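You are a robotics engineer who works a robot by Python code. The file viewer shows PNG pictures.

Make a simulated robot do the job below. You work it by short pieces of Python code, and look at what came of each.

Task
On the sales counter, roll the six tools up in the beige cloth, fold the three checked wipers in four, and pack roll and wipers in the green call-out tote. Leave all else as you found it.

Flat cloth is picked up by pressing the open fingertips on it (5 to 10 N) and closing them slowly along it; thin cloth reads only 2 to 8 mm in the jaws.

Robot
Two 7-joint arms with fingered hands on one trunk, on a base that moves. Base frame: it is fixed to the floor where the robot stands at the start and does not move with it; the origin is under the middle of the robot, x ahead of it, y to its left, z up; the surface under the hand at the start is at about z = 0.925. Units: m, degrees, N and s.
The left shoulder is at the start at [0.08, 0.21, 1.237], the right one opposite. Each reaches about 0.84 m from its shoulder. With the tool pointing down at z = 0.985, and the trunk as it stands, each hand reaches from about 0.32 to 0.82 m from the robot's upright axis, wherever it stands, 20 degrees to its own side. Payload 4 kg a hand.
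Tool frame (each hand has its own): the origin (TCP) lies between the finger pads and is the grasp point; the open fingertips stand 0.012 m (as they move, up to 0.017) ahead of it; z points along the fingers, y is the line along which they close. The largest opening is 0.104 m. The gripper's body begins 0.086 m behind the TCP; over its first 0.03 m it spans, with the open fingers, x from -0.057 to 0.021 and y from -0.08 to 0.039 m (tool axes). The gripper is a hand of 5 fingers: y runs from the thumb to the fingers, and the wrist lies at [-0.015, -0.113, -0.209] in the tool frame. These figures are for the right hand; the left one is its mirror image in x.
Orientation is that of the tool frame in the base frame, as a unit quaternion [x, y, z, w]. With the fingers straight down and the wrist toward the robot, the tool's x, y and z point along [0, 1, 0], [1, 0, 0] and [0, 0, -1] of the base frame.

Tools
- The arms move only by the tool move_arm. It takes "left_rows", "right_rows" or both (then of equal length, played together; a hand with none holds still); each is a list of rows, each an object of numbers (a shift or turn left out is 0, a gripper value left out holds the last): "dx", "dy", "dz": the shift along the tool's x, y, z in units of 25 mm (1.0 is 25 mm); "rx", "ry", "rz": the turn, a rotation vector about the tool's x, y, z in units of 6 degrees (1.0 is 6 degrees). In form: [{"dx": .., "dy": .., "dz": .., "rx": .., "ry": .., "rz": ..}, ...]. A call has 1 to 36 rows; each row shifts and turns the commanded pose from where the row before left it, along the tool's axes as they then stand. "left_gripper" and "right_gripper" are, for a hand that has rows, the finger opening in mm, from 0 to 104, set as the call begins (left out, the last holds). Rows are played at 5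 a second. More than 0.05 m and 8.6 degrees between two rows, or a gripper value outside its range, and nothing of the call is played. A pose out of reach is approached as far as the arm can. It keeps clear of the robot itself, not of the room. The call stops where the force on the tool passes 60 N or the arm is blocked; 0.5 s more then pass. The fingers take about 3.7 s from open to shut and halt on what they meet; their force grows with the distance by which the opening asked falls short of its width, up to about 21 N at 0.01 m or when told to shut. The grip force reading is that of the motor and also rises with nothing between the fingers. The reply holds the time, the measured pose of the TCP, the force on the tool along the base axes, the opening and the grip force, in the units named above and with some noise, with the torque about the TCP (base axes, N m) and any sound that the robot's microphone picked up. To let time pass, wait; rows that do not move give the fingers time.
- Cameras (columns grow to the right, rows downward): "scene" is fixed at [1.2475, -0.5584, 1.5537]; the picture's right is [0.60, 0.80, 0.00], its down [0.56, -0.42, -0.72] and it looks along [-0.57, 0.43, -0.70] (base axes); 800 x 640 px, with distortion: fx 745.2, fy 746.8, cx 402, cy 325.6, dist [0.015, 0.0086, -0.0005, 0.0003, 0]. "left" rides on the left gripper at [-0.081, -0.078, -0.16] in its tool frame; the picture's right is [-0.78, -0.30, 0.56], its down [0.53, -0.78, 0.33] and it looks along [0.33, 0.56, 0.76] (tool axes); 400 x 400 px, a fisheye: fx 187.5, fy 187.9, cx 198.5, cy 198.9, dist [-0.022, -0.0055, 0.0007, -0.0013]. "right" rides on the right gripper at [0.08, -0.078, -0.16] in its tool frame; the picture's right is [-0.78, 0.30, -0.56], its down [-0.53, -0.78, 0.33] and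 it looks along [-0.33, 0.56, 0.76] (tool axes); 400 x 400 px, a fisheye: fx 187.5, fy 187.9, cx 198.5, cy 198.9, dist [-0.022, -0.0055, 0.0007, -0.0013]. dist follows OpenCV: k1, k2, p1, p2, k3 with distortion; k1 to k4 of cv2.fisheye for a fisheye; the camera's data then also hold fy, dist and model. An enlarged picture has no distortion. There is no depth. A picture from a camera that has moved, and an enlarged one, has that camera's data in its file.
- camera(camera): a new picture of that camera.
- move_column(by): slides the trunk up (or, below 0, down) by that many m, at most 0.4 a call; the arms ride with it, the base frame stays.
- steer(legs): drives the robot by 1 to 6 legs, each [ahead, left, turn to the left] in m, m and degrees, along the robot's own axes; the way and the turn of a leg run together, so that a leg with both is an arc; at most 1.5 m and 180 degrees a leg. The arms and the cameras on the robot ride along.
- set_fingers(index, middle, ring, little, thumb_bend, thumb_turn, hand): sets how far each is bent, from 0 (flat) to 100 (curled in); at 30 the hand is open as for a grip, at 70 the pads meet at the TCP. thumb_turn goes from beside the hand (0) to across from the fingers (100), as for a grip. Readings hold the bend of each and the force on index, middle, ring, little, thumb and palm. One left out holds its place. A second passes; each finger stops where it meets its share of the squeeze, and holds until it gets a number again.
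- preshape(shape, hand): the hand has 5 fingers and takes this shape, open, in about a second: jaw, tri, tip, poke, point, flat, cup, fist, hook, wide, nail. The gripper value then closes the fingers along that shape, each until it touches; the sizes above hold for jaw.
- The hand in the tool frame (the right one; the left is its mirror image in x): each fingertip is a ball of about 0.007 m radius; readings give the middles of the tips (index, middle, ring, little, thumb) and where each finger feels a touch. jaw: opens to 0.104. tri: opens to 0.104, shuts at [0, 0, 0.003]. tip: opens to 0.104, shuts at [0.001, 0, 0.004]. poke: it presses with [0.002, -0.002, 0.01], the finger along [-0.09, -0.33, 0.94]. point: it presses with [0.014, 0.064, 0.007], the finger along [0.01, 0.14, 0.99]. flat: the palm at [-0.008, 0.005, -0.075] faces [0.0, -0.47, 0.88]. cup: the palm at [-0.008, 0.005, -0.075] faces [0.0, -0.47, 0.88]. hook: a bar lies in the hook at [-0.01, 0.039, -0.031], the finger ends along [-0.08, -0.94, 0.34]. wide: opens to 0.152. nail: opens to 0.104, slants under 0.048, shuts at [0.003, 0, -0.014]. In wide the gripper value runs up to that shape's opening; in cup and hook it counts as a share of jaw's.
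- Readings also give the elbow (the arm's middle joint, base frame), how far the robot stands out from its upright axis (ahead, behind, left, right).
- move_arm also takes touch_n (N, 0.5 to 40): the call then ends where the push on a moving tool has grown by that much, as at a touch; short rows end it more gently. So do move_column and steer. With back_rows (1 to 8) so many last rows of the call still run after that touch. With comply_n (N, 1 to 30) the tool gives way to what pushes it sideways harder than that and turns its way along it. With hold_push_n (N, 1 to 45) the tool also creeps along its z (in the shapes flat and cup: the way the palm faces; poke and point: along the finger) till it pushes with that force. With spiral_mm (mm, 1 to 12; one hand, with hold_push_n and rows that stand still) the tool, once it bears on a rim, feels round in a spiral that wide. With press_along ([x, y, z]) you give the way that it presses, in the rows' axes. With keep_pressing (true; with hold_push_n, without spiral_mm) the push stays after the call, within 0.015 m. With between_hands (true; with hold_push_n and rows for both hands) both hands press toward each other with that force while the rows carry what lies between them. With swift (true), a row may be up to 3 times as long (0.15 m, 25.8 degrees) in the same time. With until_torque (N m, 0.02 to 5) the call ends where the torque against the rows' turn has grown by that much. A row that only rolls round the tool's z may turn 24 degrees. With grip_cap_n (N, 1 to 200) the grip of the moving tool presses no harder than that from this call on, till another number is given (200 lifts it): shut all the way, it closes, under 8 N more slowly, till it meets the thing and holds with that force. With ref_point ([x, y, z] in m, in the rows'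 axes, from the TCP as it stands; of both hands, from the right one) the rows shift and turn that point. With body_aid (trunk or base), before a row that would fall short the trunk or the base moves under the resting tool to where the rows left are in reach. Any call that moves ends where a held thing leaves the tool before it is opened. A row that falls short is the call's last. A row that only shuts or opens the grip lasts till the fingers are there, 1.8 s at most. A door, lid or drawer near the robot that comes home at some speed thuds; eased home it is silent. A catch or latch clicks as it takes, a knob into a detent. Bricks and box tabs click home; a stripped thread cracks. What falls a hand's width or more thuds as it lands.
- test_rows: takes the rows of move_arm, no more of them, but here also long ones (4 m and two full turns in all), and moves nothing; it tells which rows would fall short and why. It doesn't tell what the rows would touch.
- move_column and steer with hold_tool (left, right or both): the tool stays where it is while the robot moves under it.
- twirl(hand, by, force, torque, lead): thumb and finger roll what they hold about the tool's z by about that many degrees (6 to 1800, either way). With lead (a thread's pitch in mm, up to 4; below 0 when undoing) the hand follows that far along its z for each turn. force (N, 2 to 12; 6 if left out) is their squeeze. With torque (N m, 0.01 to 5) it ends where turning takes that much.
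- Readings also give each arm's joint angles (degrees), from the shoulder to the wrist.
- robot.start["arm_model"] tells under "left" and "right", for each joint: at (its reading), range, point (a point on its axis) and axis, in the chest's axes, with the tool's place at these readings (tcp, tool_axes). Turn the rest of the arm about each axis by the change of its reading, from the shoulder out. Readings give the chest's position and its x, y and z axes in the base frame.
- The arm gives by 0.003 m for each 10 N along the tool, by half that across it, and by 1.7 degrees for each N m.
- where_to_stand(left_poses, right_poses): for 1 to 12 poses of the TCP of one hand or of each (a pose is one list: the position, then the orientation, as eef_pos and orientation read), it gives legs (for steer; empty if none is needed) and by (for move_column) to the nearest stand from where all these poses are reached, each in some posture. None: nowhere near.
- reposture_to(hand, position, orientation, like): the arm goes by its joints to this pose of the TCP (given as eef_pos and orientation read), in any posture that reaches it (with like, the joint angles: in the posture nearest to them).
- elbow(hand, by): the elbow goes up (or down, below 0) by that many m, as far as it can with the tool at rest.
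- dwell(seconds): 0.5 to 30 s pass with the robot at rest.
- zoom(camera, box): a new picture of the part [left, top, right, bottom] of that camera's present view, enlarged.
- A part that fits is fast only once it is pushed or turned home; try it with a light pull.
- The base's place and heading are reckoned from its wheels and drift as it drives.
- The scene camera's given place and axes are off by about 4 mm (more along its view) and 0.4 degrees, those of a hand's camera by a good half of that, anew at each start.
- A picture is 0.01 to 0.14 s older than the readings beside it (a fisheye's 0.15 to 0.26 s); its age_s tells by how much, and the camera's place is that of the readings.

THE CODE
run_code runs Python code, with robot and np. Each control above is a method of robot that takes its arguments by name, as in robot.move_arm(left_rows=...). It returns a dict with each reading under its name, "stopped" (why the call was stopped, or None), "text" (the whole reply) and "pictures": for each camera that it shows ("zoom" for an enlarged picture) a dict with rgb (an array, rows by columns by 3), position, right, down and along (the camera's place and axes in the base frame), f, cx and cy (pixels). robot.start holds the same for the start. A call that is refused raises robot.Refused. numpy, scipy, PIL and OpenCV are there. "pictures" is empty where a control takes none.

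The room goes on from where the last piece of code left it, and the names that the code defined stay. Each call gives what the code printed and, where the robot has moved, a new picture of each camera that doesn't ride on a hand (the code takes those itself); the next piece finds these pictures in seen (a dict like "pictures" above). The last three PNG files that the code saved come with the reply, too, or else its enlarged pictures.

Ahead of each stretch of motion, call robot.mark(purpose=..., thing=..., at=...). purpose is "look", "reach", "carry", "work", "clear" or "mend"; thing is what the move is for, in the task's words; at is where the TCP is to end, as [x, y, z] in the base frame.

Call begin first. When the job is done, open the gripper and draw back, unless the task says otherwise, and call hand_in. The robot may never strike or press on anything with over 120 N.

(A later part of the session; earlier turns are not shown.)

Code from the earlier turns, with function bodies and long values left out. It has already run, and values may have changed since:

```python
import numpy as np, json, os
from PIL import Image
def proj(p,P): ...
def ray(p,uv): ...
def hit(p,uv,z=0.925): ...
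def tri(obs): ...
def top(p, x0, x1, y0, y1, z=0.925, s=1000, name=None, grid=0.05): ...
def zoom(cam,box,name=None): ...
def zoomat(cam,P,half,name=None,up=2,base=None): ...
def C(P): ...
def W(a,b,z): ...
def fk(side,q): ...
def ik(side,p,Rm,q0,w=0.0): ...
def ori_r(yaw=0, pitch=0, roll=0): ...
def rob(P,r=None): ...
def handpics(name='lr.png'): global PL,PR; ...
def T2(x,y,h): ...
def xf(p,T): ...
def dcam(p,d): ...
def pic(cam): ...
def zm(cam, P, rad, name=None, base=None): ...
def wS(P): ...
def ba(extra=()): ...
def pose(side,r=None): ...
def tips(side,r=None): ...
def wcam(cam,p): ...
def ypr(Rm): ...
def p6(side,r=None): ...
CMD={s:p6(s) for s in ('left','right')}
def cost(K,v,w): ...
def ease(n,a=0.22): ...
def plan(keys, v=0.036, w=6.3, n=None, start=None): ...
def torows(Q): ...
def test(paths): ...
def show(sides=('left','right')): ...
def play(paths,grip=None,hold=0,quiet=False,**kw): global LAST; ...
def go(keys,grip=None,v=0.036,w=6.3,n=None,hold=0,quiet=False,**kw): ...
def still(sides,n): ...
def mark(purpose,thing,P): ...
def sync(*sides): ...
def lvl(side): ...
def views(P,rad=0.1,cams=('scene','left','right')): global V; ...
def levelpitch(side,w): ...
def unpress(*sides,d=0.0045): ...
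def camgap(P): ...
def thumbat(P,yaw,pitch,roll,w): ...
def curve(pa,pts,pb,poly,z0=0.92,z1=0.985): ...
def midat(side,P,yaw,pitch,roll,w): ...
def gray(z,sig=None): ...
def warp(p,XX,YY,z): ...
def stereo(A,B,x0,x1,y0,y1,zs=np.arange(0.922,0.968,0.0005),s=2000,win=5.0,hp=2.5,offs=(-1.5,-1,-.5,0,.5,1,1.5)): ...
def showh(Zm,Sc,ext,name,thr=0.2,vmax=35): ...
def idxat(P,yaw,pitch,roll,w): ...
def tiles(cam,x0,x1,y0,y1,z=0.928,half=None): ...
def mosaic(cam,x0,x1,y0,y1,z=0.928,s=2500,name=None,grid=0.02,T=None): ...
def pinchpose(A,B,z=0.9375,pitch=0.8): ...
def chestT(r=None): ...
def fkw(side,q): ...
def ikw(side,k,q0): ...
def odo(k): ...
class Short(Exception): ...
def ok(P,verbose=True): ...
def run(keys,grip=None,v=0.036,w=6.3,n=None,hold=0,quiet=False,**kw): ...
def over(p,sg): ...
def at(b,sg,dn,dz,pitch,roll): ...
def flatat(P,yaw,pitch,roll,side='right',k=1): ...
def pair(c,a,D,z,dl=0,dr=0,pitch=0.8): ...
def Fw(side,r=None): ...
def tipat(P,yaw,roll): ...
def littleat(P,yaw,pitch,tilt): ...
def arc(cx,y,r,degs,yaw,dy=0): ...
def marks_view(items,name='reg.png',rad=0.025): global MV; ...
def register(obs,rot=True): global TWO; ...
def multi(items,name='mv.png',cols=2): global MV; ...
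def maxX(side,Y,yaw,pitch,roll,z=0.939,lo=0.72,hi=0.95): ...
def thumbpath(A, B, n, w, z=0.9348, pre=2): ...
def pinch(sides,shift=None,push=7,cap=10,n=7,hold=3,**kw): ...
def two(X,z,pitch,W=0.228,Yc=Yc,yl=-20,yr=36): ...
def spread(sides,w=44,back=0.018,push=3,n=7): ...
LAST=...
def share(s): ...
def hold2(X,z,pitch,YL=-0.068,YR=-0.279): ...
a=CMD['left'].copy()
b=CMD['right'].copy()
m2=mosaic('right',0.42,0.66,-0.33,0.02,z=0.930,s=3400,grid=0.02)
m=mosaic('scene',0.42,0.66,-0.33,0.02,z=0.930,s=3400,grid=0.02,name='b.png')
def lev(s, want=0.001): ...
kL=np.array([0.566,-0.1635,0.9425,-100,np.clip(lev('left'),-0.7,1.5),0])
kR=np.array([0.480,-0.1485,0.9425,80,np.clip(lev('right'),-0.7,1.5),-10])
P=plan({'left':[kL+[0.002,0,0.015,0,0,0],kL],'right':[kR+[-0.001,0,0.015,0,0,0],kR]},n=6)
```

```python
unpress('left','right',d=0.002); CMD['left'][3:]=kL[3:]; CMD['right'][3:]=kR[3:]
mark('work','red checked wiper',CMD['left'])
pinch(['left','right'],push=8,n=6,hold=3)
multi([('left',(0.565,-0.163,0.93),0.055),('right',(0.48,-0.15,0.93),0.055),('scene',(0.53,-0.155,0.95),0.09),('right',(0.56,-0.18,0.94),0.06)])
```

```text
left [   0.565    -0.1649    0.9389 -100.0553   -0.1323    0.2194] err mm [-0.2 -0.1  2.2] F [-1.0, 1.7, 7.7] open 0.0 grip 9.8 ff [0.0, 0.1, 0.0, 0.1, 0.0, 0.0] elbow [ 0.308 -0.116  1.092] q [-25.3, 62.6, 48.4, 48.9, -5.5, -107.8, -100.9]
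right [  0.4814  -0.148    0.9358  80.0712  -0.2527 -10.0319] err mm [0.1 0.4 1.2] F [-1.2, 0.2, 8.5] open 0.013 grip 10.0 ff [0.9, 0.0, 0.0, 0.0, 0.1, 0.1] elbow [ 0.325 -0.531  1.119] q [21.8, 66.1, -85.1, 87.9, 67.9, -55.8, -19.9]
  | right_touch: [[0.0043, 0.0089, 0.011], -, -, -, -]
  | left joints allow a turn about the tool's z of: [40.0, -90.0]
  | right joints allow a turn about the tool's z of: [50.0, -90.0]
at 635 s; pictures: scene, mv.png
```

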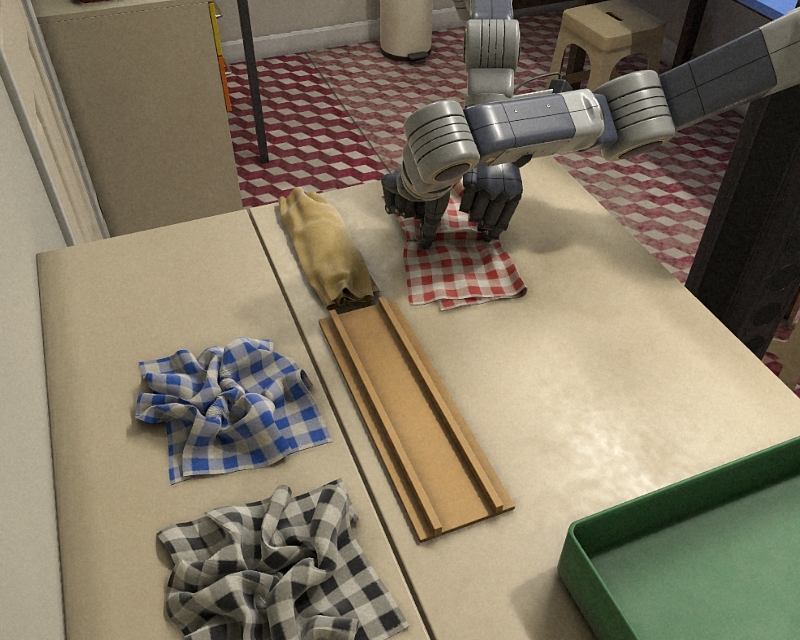

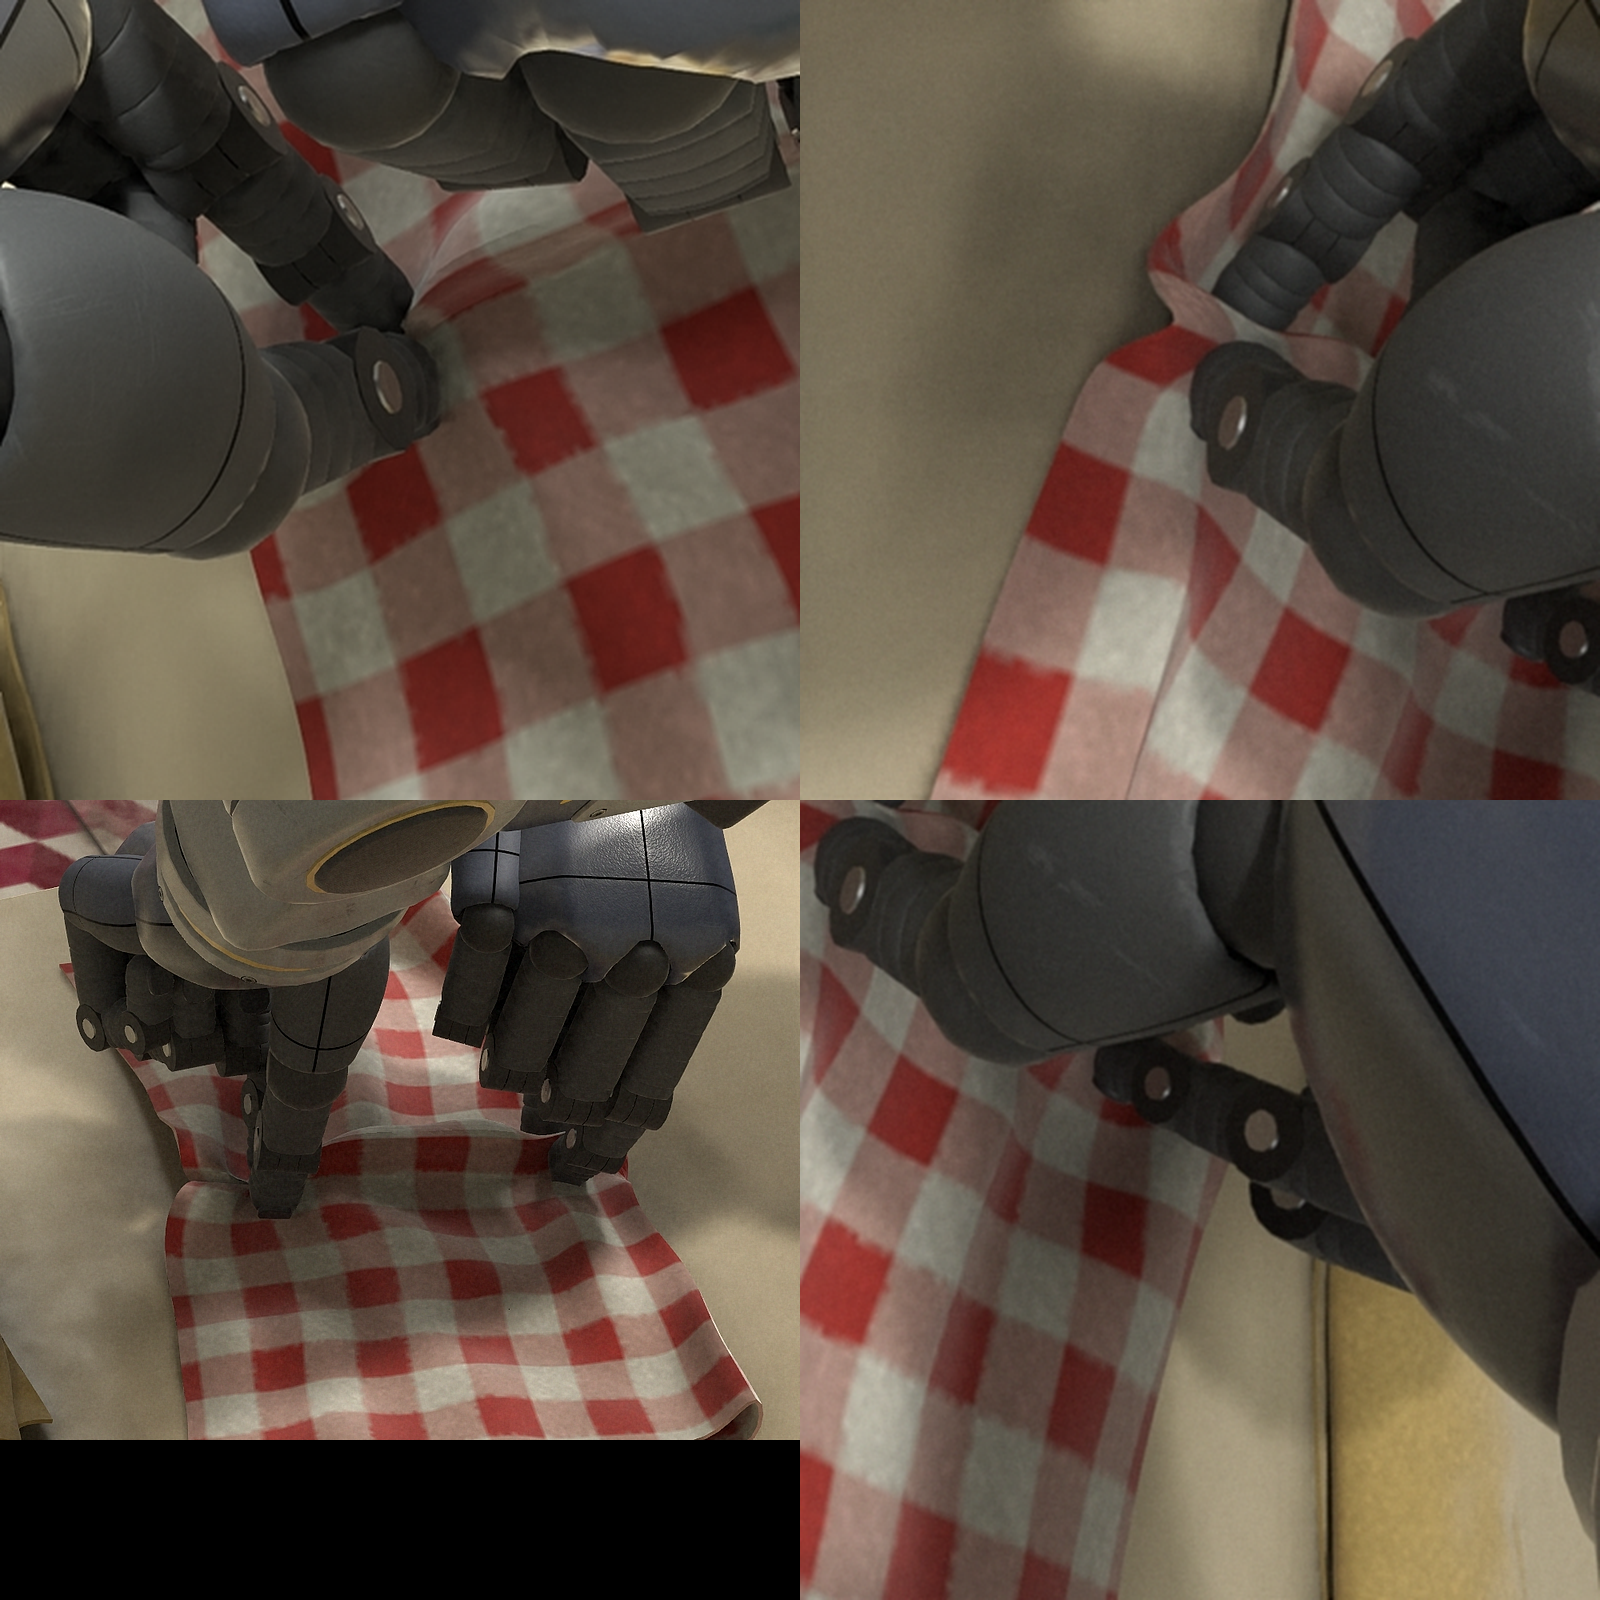

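```python
unpress('left','right',d=0.002); CMD['left'][3:]=kL[3:]; CMD['right'][3:]=kR[3:]
up=np.array([0,0,0.05,0,0,0])
mark('work','red checked wiper',CMD['left']+up)
run({'left':[CMD['left']+up],'right':[CMD['right']+up]},v=0.016,hold=1)
multi([('left',(0.55,-0.13,0.96),0.09),('right',(0.48,-0.16,0.96),0.09),('scene',(0.53,-0.155,0.96),0.11),('right',(0.53,-0.22,0.95),0.08)])
```

```text
left [   0.5651   -0.1643    0.9857 -100.0554   -0.1936    0.1226] err mm [ 0.2  0.6 -1.2] F [-0.1, 0.3, 0.3] open 0.0 grip 9.7 ff [0.1, 0.0, 0.0, 0.0, 0.1, 0.0] elbow [ 0.316 -0.121  1.109] q [-25.7, 66.4, 46.8, 52.0, -5.7, -113.4, -97.9]
right [ 0.4811 -0.1486  0.9819 80.0387 -0.6383 -9.7874] err mm [-0.3 -0.6 -1.9] F [-0.3, -0.4, -0.1] open 0.0125 grip 10.5 ff [0.0, 0.0, 0.0, 0.0, 0.1, 0.0] elbow [ 0.334 -0.531  1.14 ] q [21.1, 70.7, -80.5, 90.3, 71.1, -61.6, -17.7]
  | left joints allow a turn about the tool's z of: [40.0, -90.0]
  | right joints allow a turn about the tool's z of: [50.0, -80.0]
at 637 s; pictures: scene, mv.png
```

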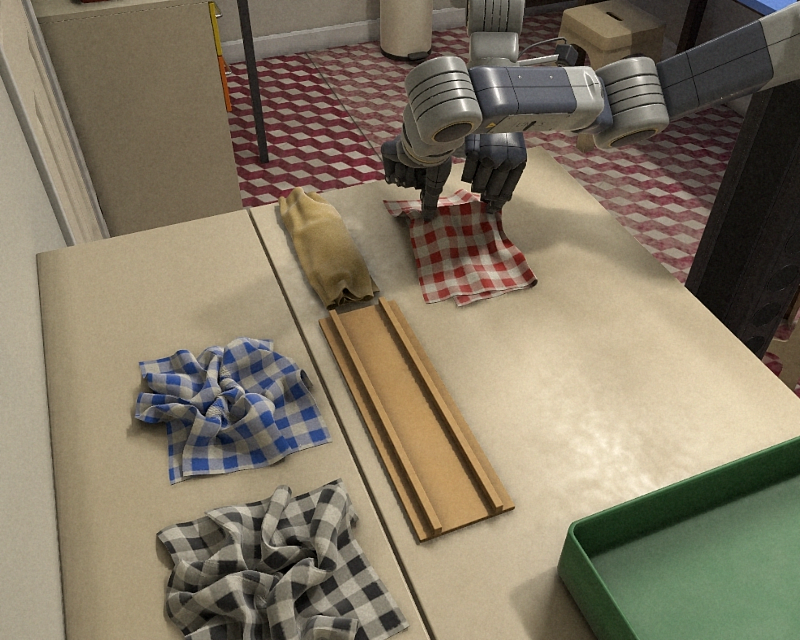

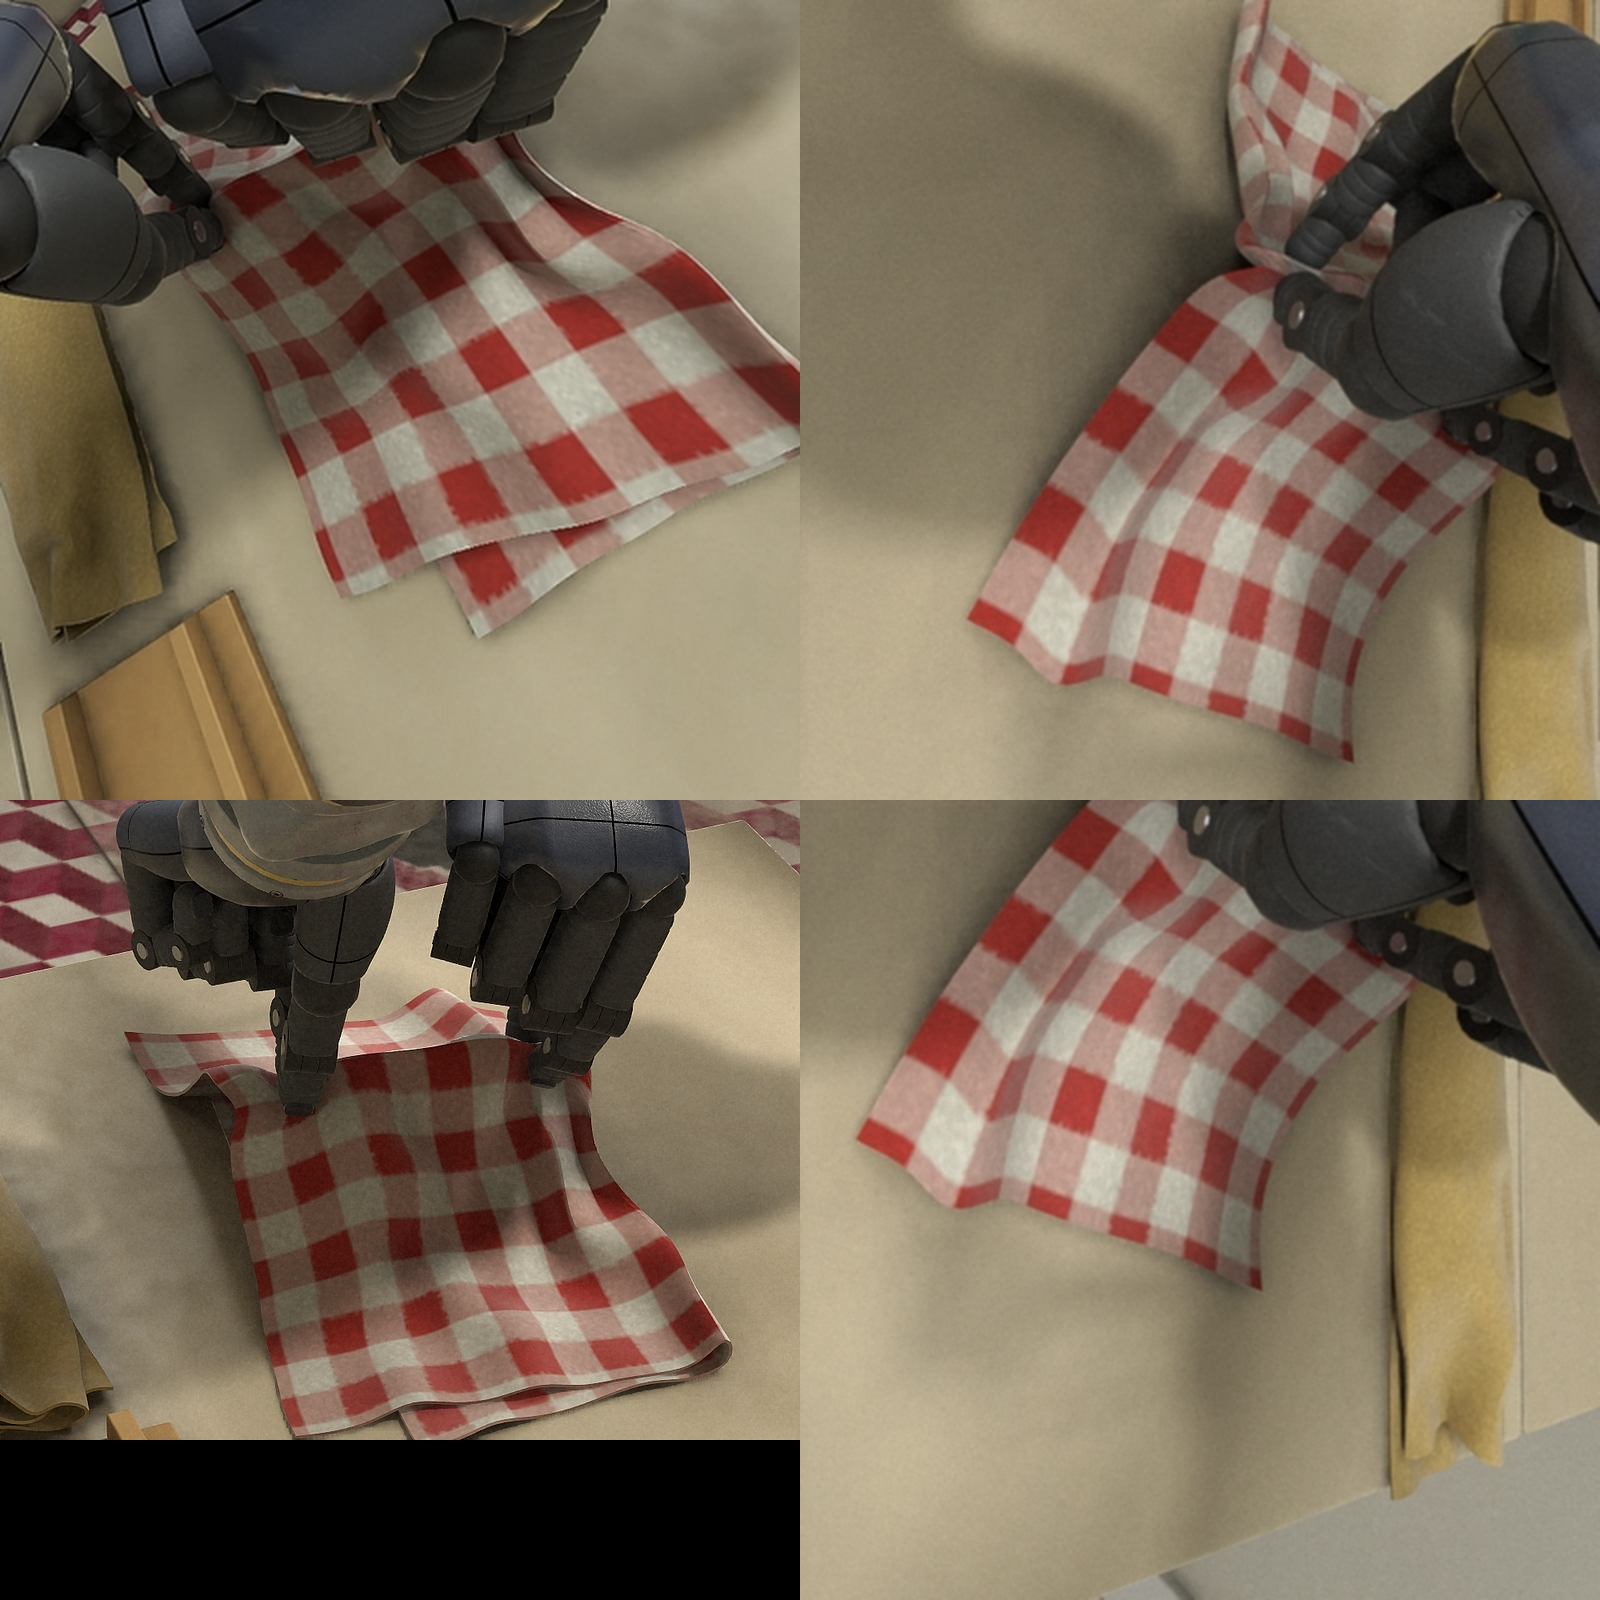

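```python
D=np.linalg.norm(CMD['left'][:2]-CMD['right'][:2]); print(D)
def side2(Xc,Yc,z,a=0,rl=8,rr=-10,pl=0,pr=0,D=D):
    e=np.array([np.cos(np.radians(a)),np.sin(np.radians(a))])
    return np.r_[np.array([Xc,Yc])+e*D/2,z,a-90,pl,rl],np.r_[np.array([Xc,Yc])-e*D/2,z,a+90,pr,rr]
K=[side2(0.524,-0.157,1.04,-8,4),side2(0.528,-0.175,1.098,-4,8),side2(0.535,-0.25,1.105,0,9),side2(0.535,-0.315,1.092,0,9,-10,8,-8)]
K2=K+[side2(0.535,-0.275,1.05,0,8,-10,12,-12),side2(0.535,-0.22,0.99,0,6,-10,15,-15),side2(0.535,-0.18,0.951,0,5,-10,15,-15)]
print(ok(plan({'left':[k[0] for k in K2],'right':[k[1] for k in K2]})))
mark('work','red checked wiper',K[-1][0])
run({'left':[k[0] for k in K],'right':[k[1] for k in K]},v=0.022)
multi([('left',(0.54,-0.31,1.0),0.11),('right',(0.52,-0.32,1.0),0.11),('scene',(0.535,-0.315,1.02),0.11)])
```

```text
0.08528382027090489
True
left [  0.5777  -0.3139   1.0911 -90.1528   7.8664   9.1852] err mm [ 0.   1.1 -0.9] F [-0.4, 0.8, 1.3] open 0.0 grip 10.0 ff [0.0, 0.1, 0.0, 0.0, 0.1, 0.1] elbow [ 0.271 -0.218  1.199] q [-46.3, 83.4, 66.6, 56.1, -24.8, -97.4, -88.8]
right [ 0.4928 -0.3152  1.0904 90.1807 -8.1601 -9.6973] err mm [ 0.4 -0.2 -1.6] F [-1.4, -0.8, 0.8] open 0.0123 grip 9.5 ff [0.0, 0.1, 0.0, 0.0, 0.1, 0.0] elbow [ 0.297 -0.612  1.195] q [39.0, 82.7, -66.7, 89.7, 95.1, -85.7, -44.4]
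  | left joints allow a turn about the tool's z of: [40.0, -90.0]
  | right joints allow a turn about the tool's z of: [110.0, -80.0]
at 641 s; pictures: scene, mv.png
```

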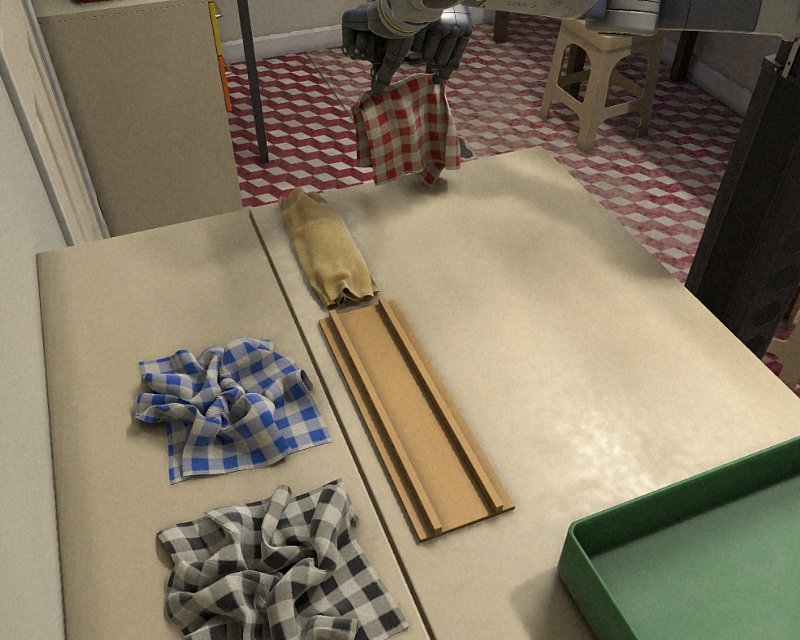

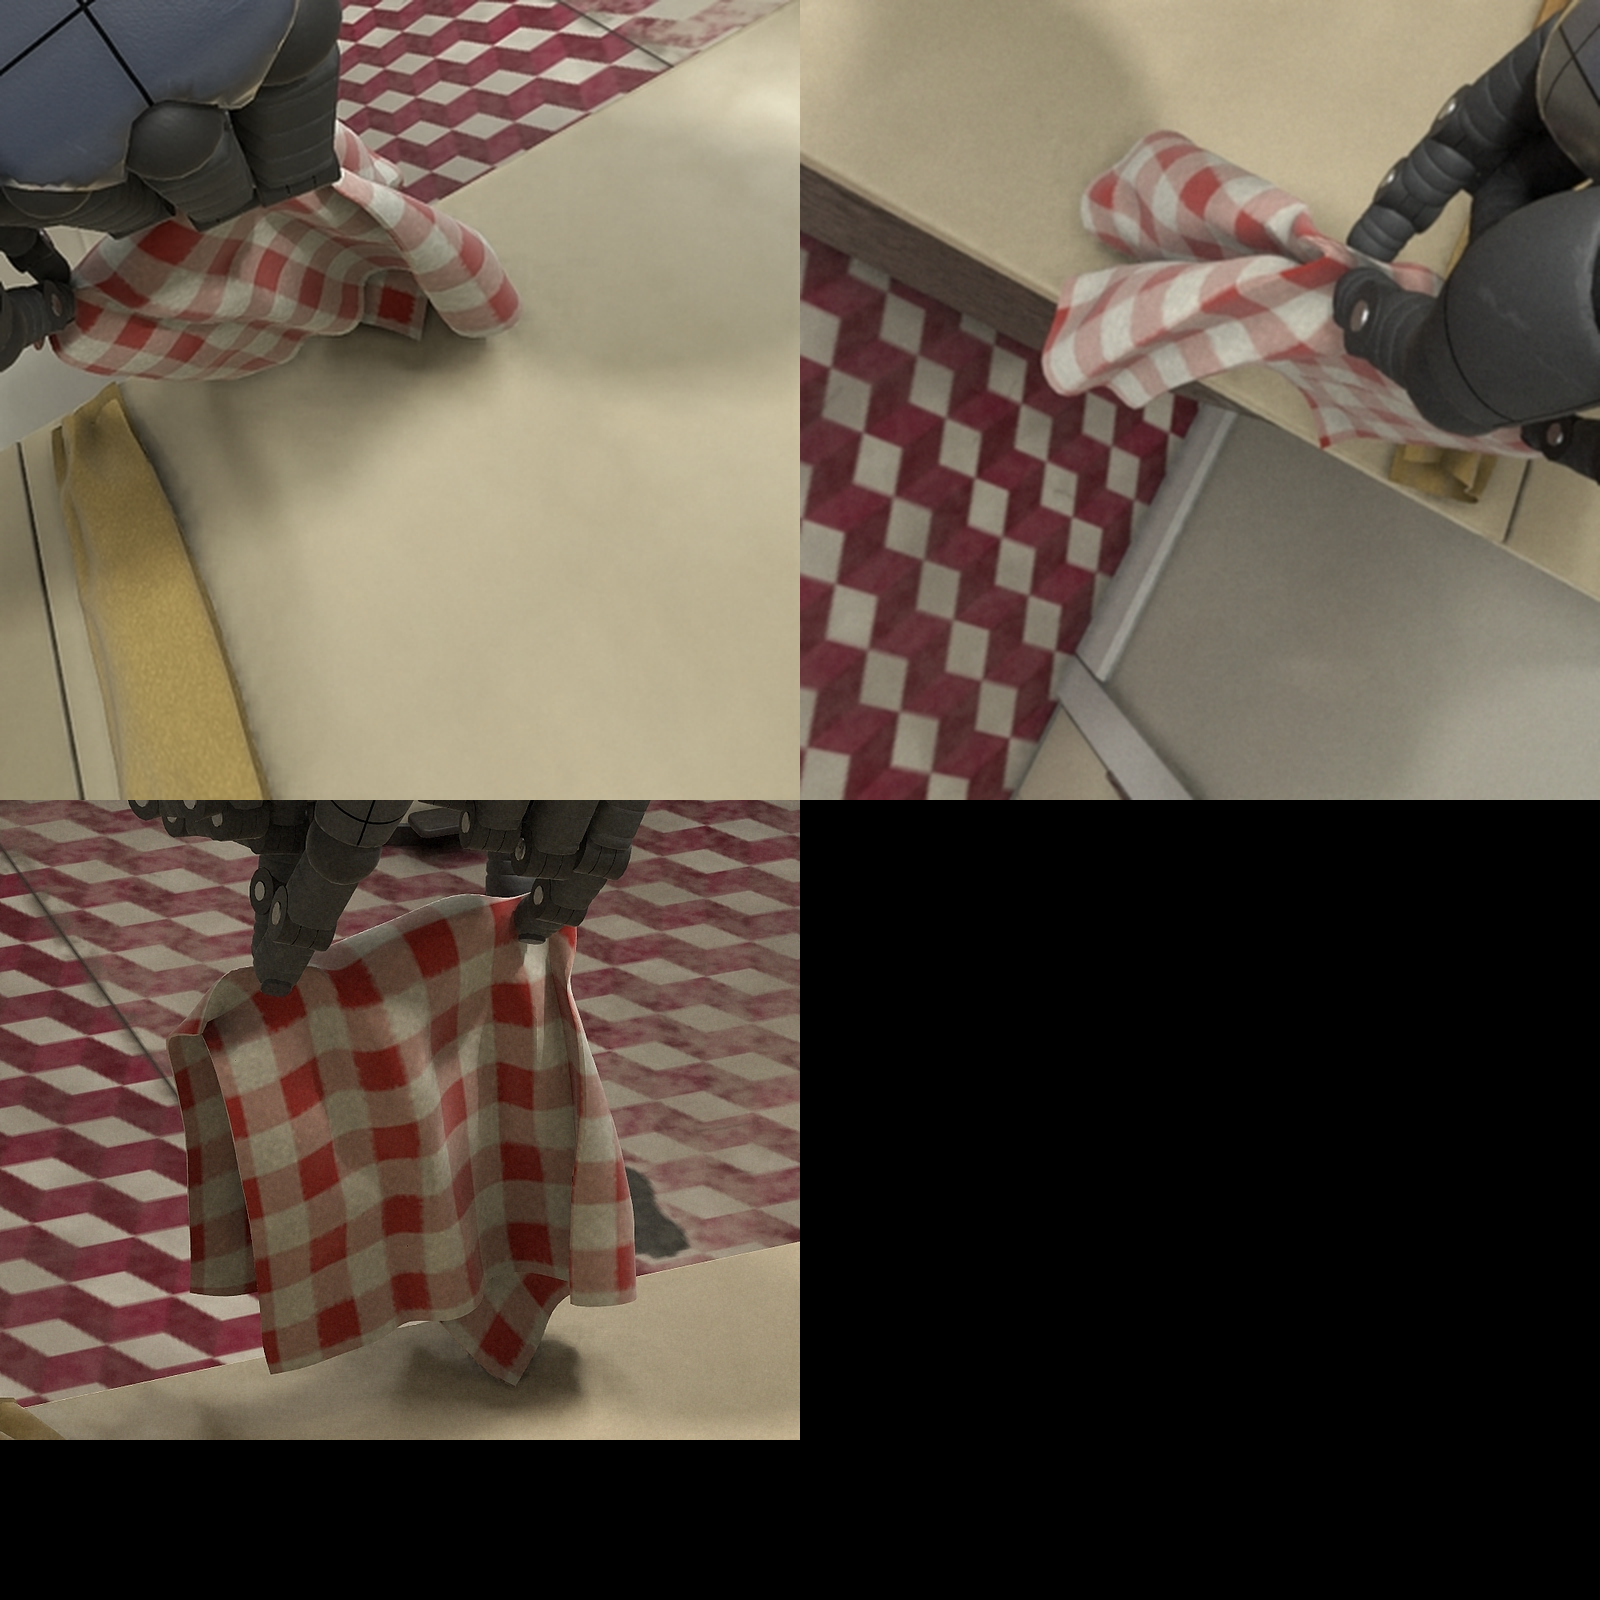

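```python
K=[side2(0.535,-0.28,1.108,0,9,-10,4,-4),side2(0.535,-0.19,1.108,0,9),side2(0.535,-0.165,1.08,0,8),side2(0.535,-0.165,1.02,0,6)]
for k,dz in zip(K,(0,-0.004,-0.012,-0.012)): k[1][2]+=dz; k[0][0]-=abs(dz)*0.04
mark('mend','red checked wiper',K[-1][0])
run({'left':[k[0] for k in K],'right':[k[1] for k in K]},v=0.018)
multi([('left',(0.54,-0.14,0.96),0.11),('right',(0.52,-0.18,0.96),0.11),('scene',(0.535,-0.165,0.97),0.12)])
```

```text
left [  0.5775  -0.1633   1.0191 -89.9555  -0.1037   6.2868] err mm [ 0.3  1.7 -0.9] F [-0.6, 1.3, 2.6] open 0.0 grip 2.9 ff [0.0, 0.0, 0.0, 0.0, 0.0, 0.0] elbow [ 0.302 -0.175  1.157] q [-35.7, 75.1, 67.1, 63.4, -27.4, -108.0, -103.2]
right [ 0.4923 -0.1646  1.0063 90.0594 -0.3211 -9.869 ] err mm [-0.   0.4 -1.7] F [-1.6, -1.4, 0.5] open 0.0123 grip 10.1 ff [0.0, 0.0, 0.0, 0.0, 0.0, 0.0] elbow [ 0.335 -0.537  1.146] q [22.2, 72.5, -75.6, 85.9, 82.8, -66.4, -35.4]
  | left joints allow a turn about the tool's z of: [60.0, -100.0]
  | right joints allow a turn about the tool's z of: [50.0, -80.0]
at 645 s; pictures: scene, mv.png
```

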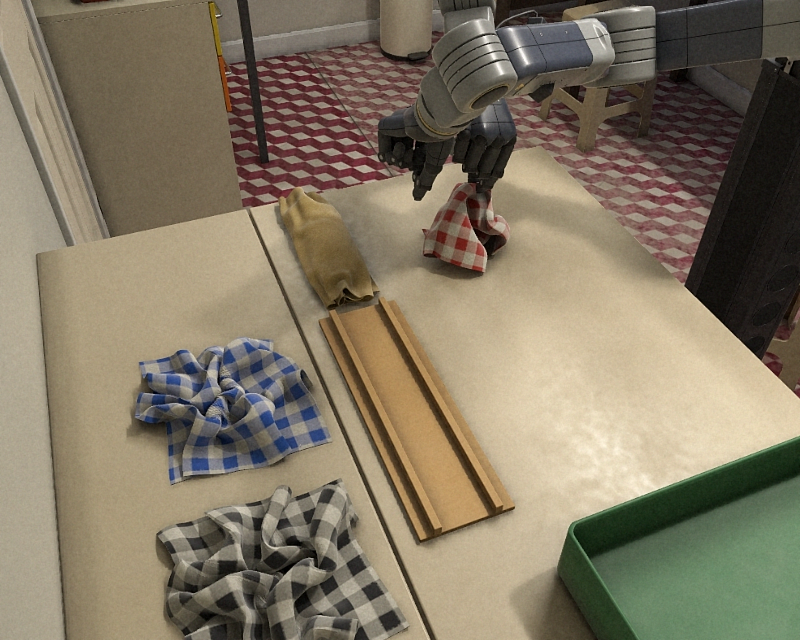

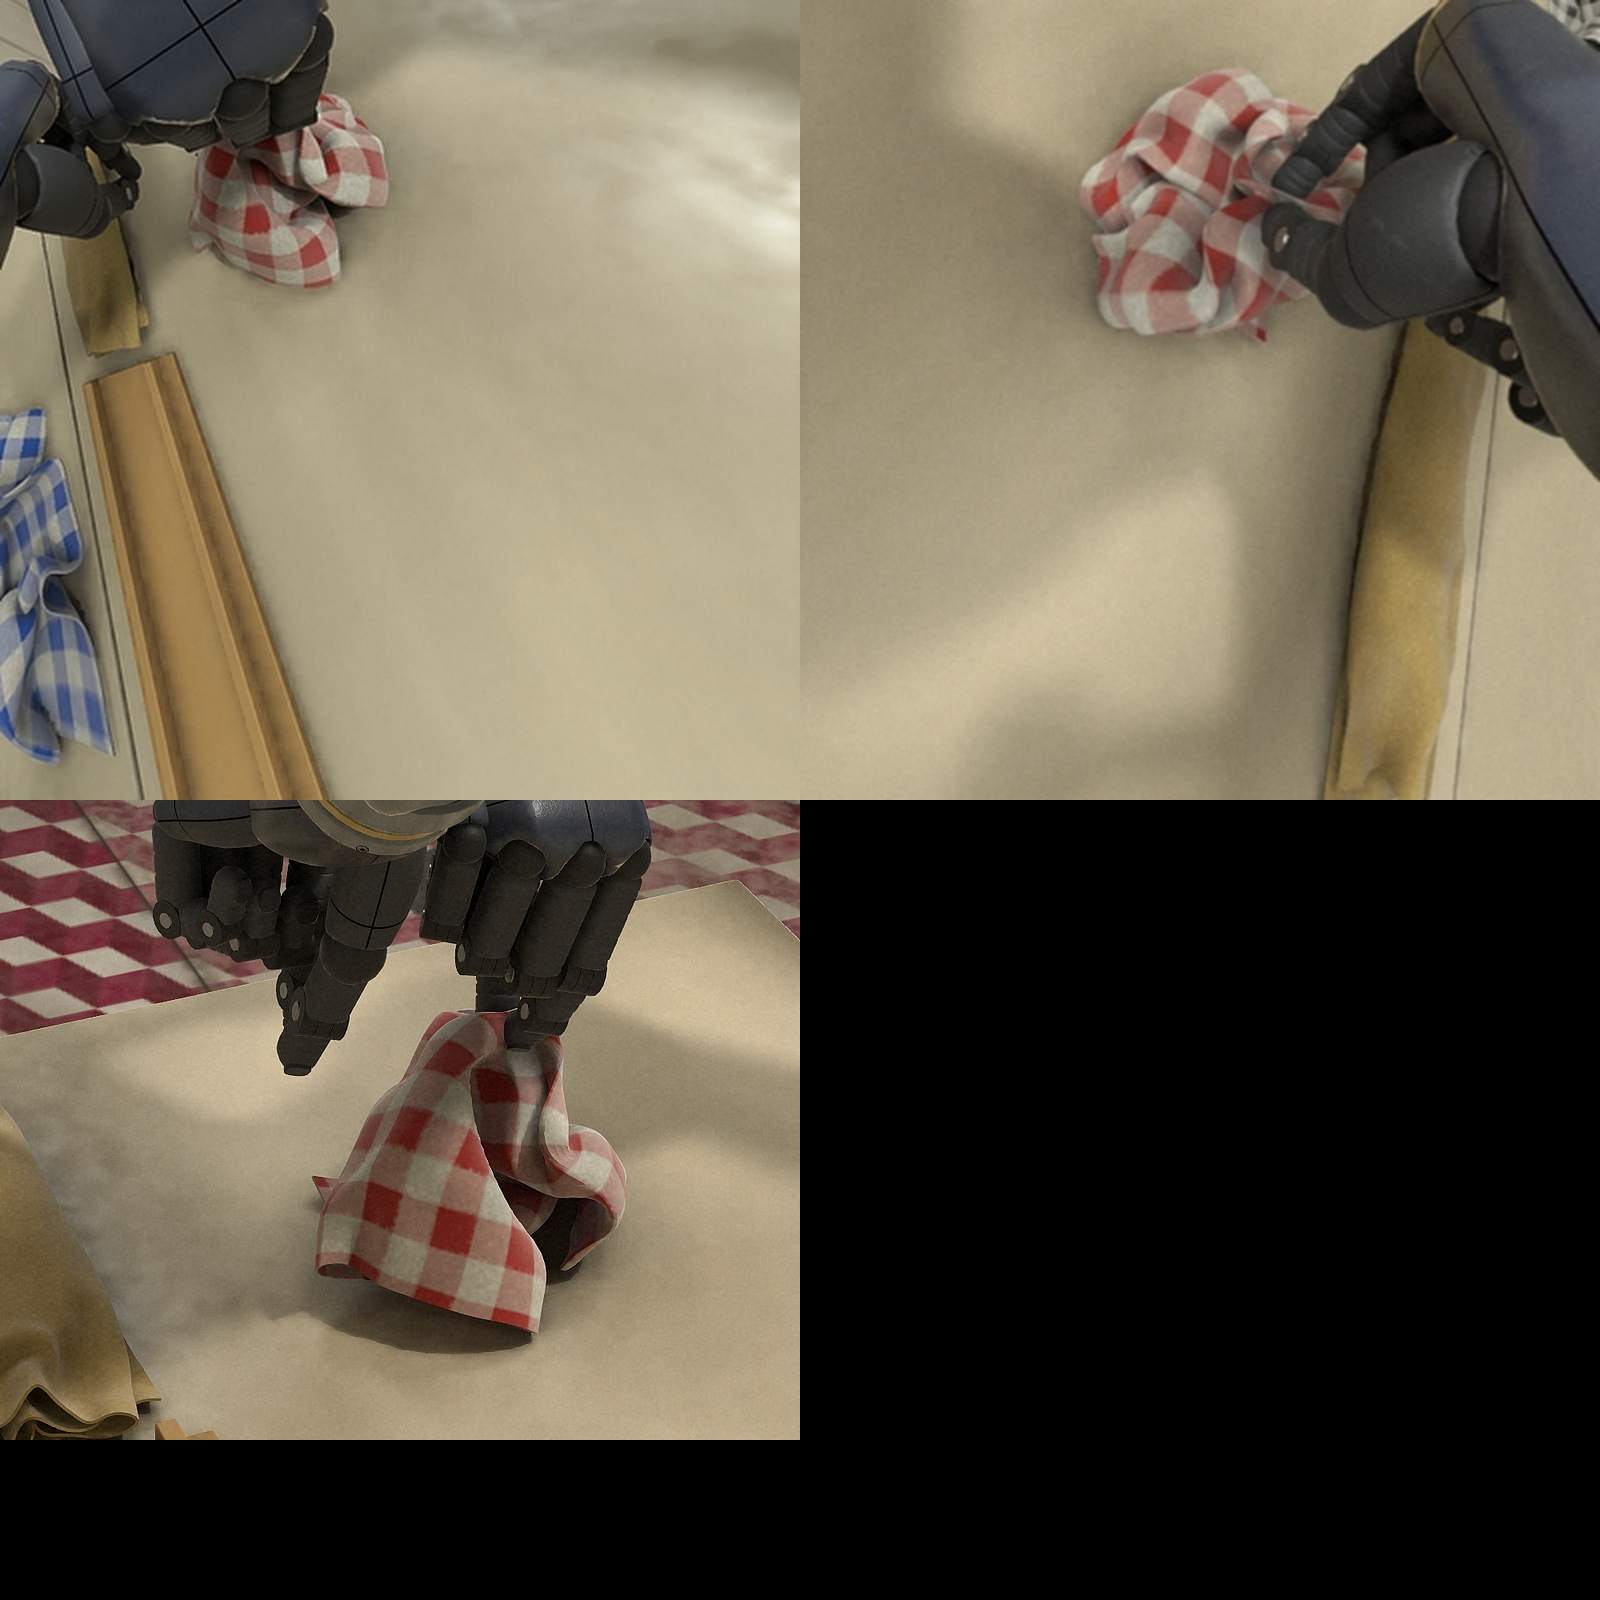

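```python
print(tri([(MV[0],(338,282)),(MV[2],(538,532))]), tri([(MV[1],(466,341)),(MV[2],(312,377))]))
multi([('left',(0.50,-0.14,0.95),0.07),('right',(0.50,-0.18,0.95),0.075),('scene',(0.50,-0.15,0.95),0.07)])
```

```text
(array([ 0.5177, -0.0765,  0.9314]), [0.00022298623768651567, 0.0002229862376864024]) (array([ 0.5596, -0.1871,  0.9344]), [0.0009974222461341124, 0.0009974222461341098])
at 645 s; pictures: mv.png
```

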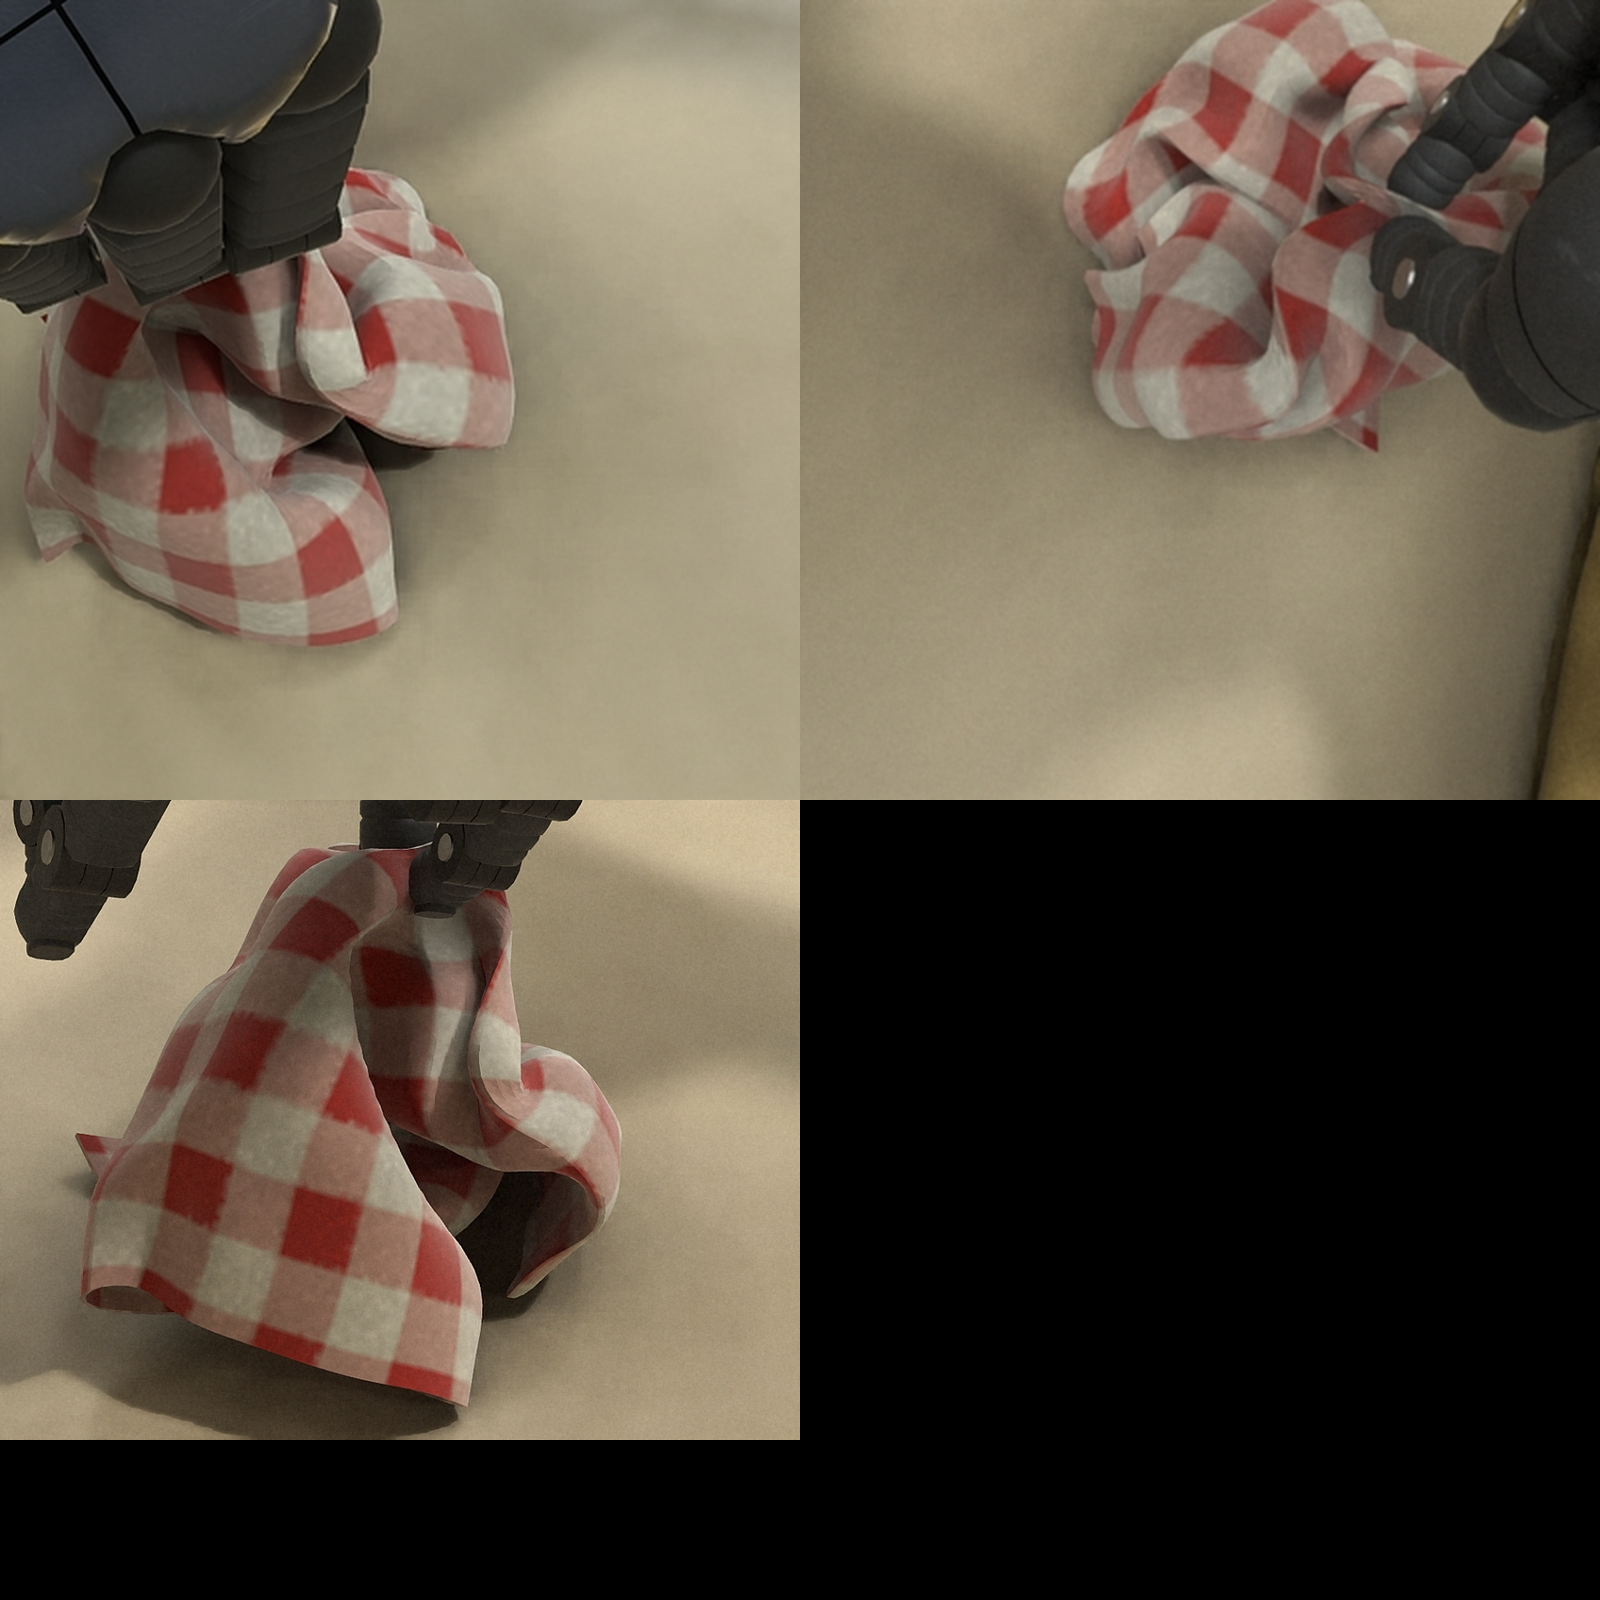

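```python
KL=[np.array([0.565,-0.13,1.02,-90,0,5]),np.array([0.54,-0.095,1.005,-90,0,2]),np.array([0.515,-0.085,0.985,-90,0,0])]
KR=[np.array([0.455,-0.182,0.992,90,0,-10]),np.array([0.41,-0.203,0.968,90,0,-10]),np.array([0.378,-0.215,0.955,90,0,-10])]
mark('mend','red checked wiper',KR[-1])
run({'left':KL,'right':KR},grip={'left':38},v=0.015)
multi([('left',(0.50,-0.12,0.93),0.09),('right',(0.47,-0.18,0.93),0.09),('scene',(0.48,-0.15,0.94),0.1)])
```

```text
left [  0.5158  -0.0837   0.9833 -89.9394  -0.0644   0.4822] err mm [ 0.8  1.3 -1.7] F [-1.3, 1.9, 1.3] open 0.0398 grip 0.1 ff [0.0, 0.0, 0.2, 0.1, 0.0, 0.0] elbow [ 0.306 -0.175  1.169] q [-35.0, 76.7, 82.5, 75.8, -43.9, -115.2, -121.3]
right [ 0.3775 -0.2152  0.9531 90.0594 -0.3211 -9.869 ] err mm [-0.5 -0.2 -1.9] F [-0.3, -1.3, 0.9] open 0.0123 grip 9.7 ff [0.0, 0.1, 0.1, 0.1, 0.0, 0.0] elbow [ 0.259 -0.604  1.098] q [42.7, 61.6, -89.8, 113.1, 70.0, -63.6, -26.7]
  | left joints allow a turn about the tool's z of: [70.0, -260.0]
  | right joints allow a turn about the tool's z of: [80.0, -110.0]
at 648 s; pictures: scene, mv.png
```

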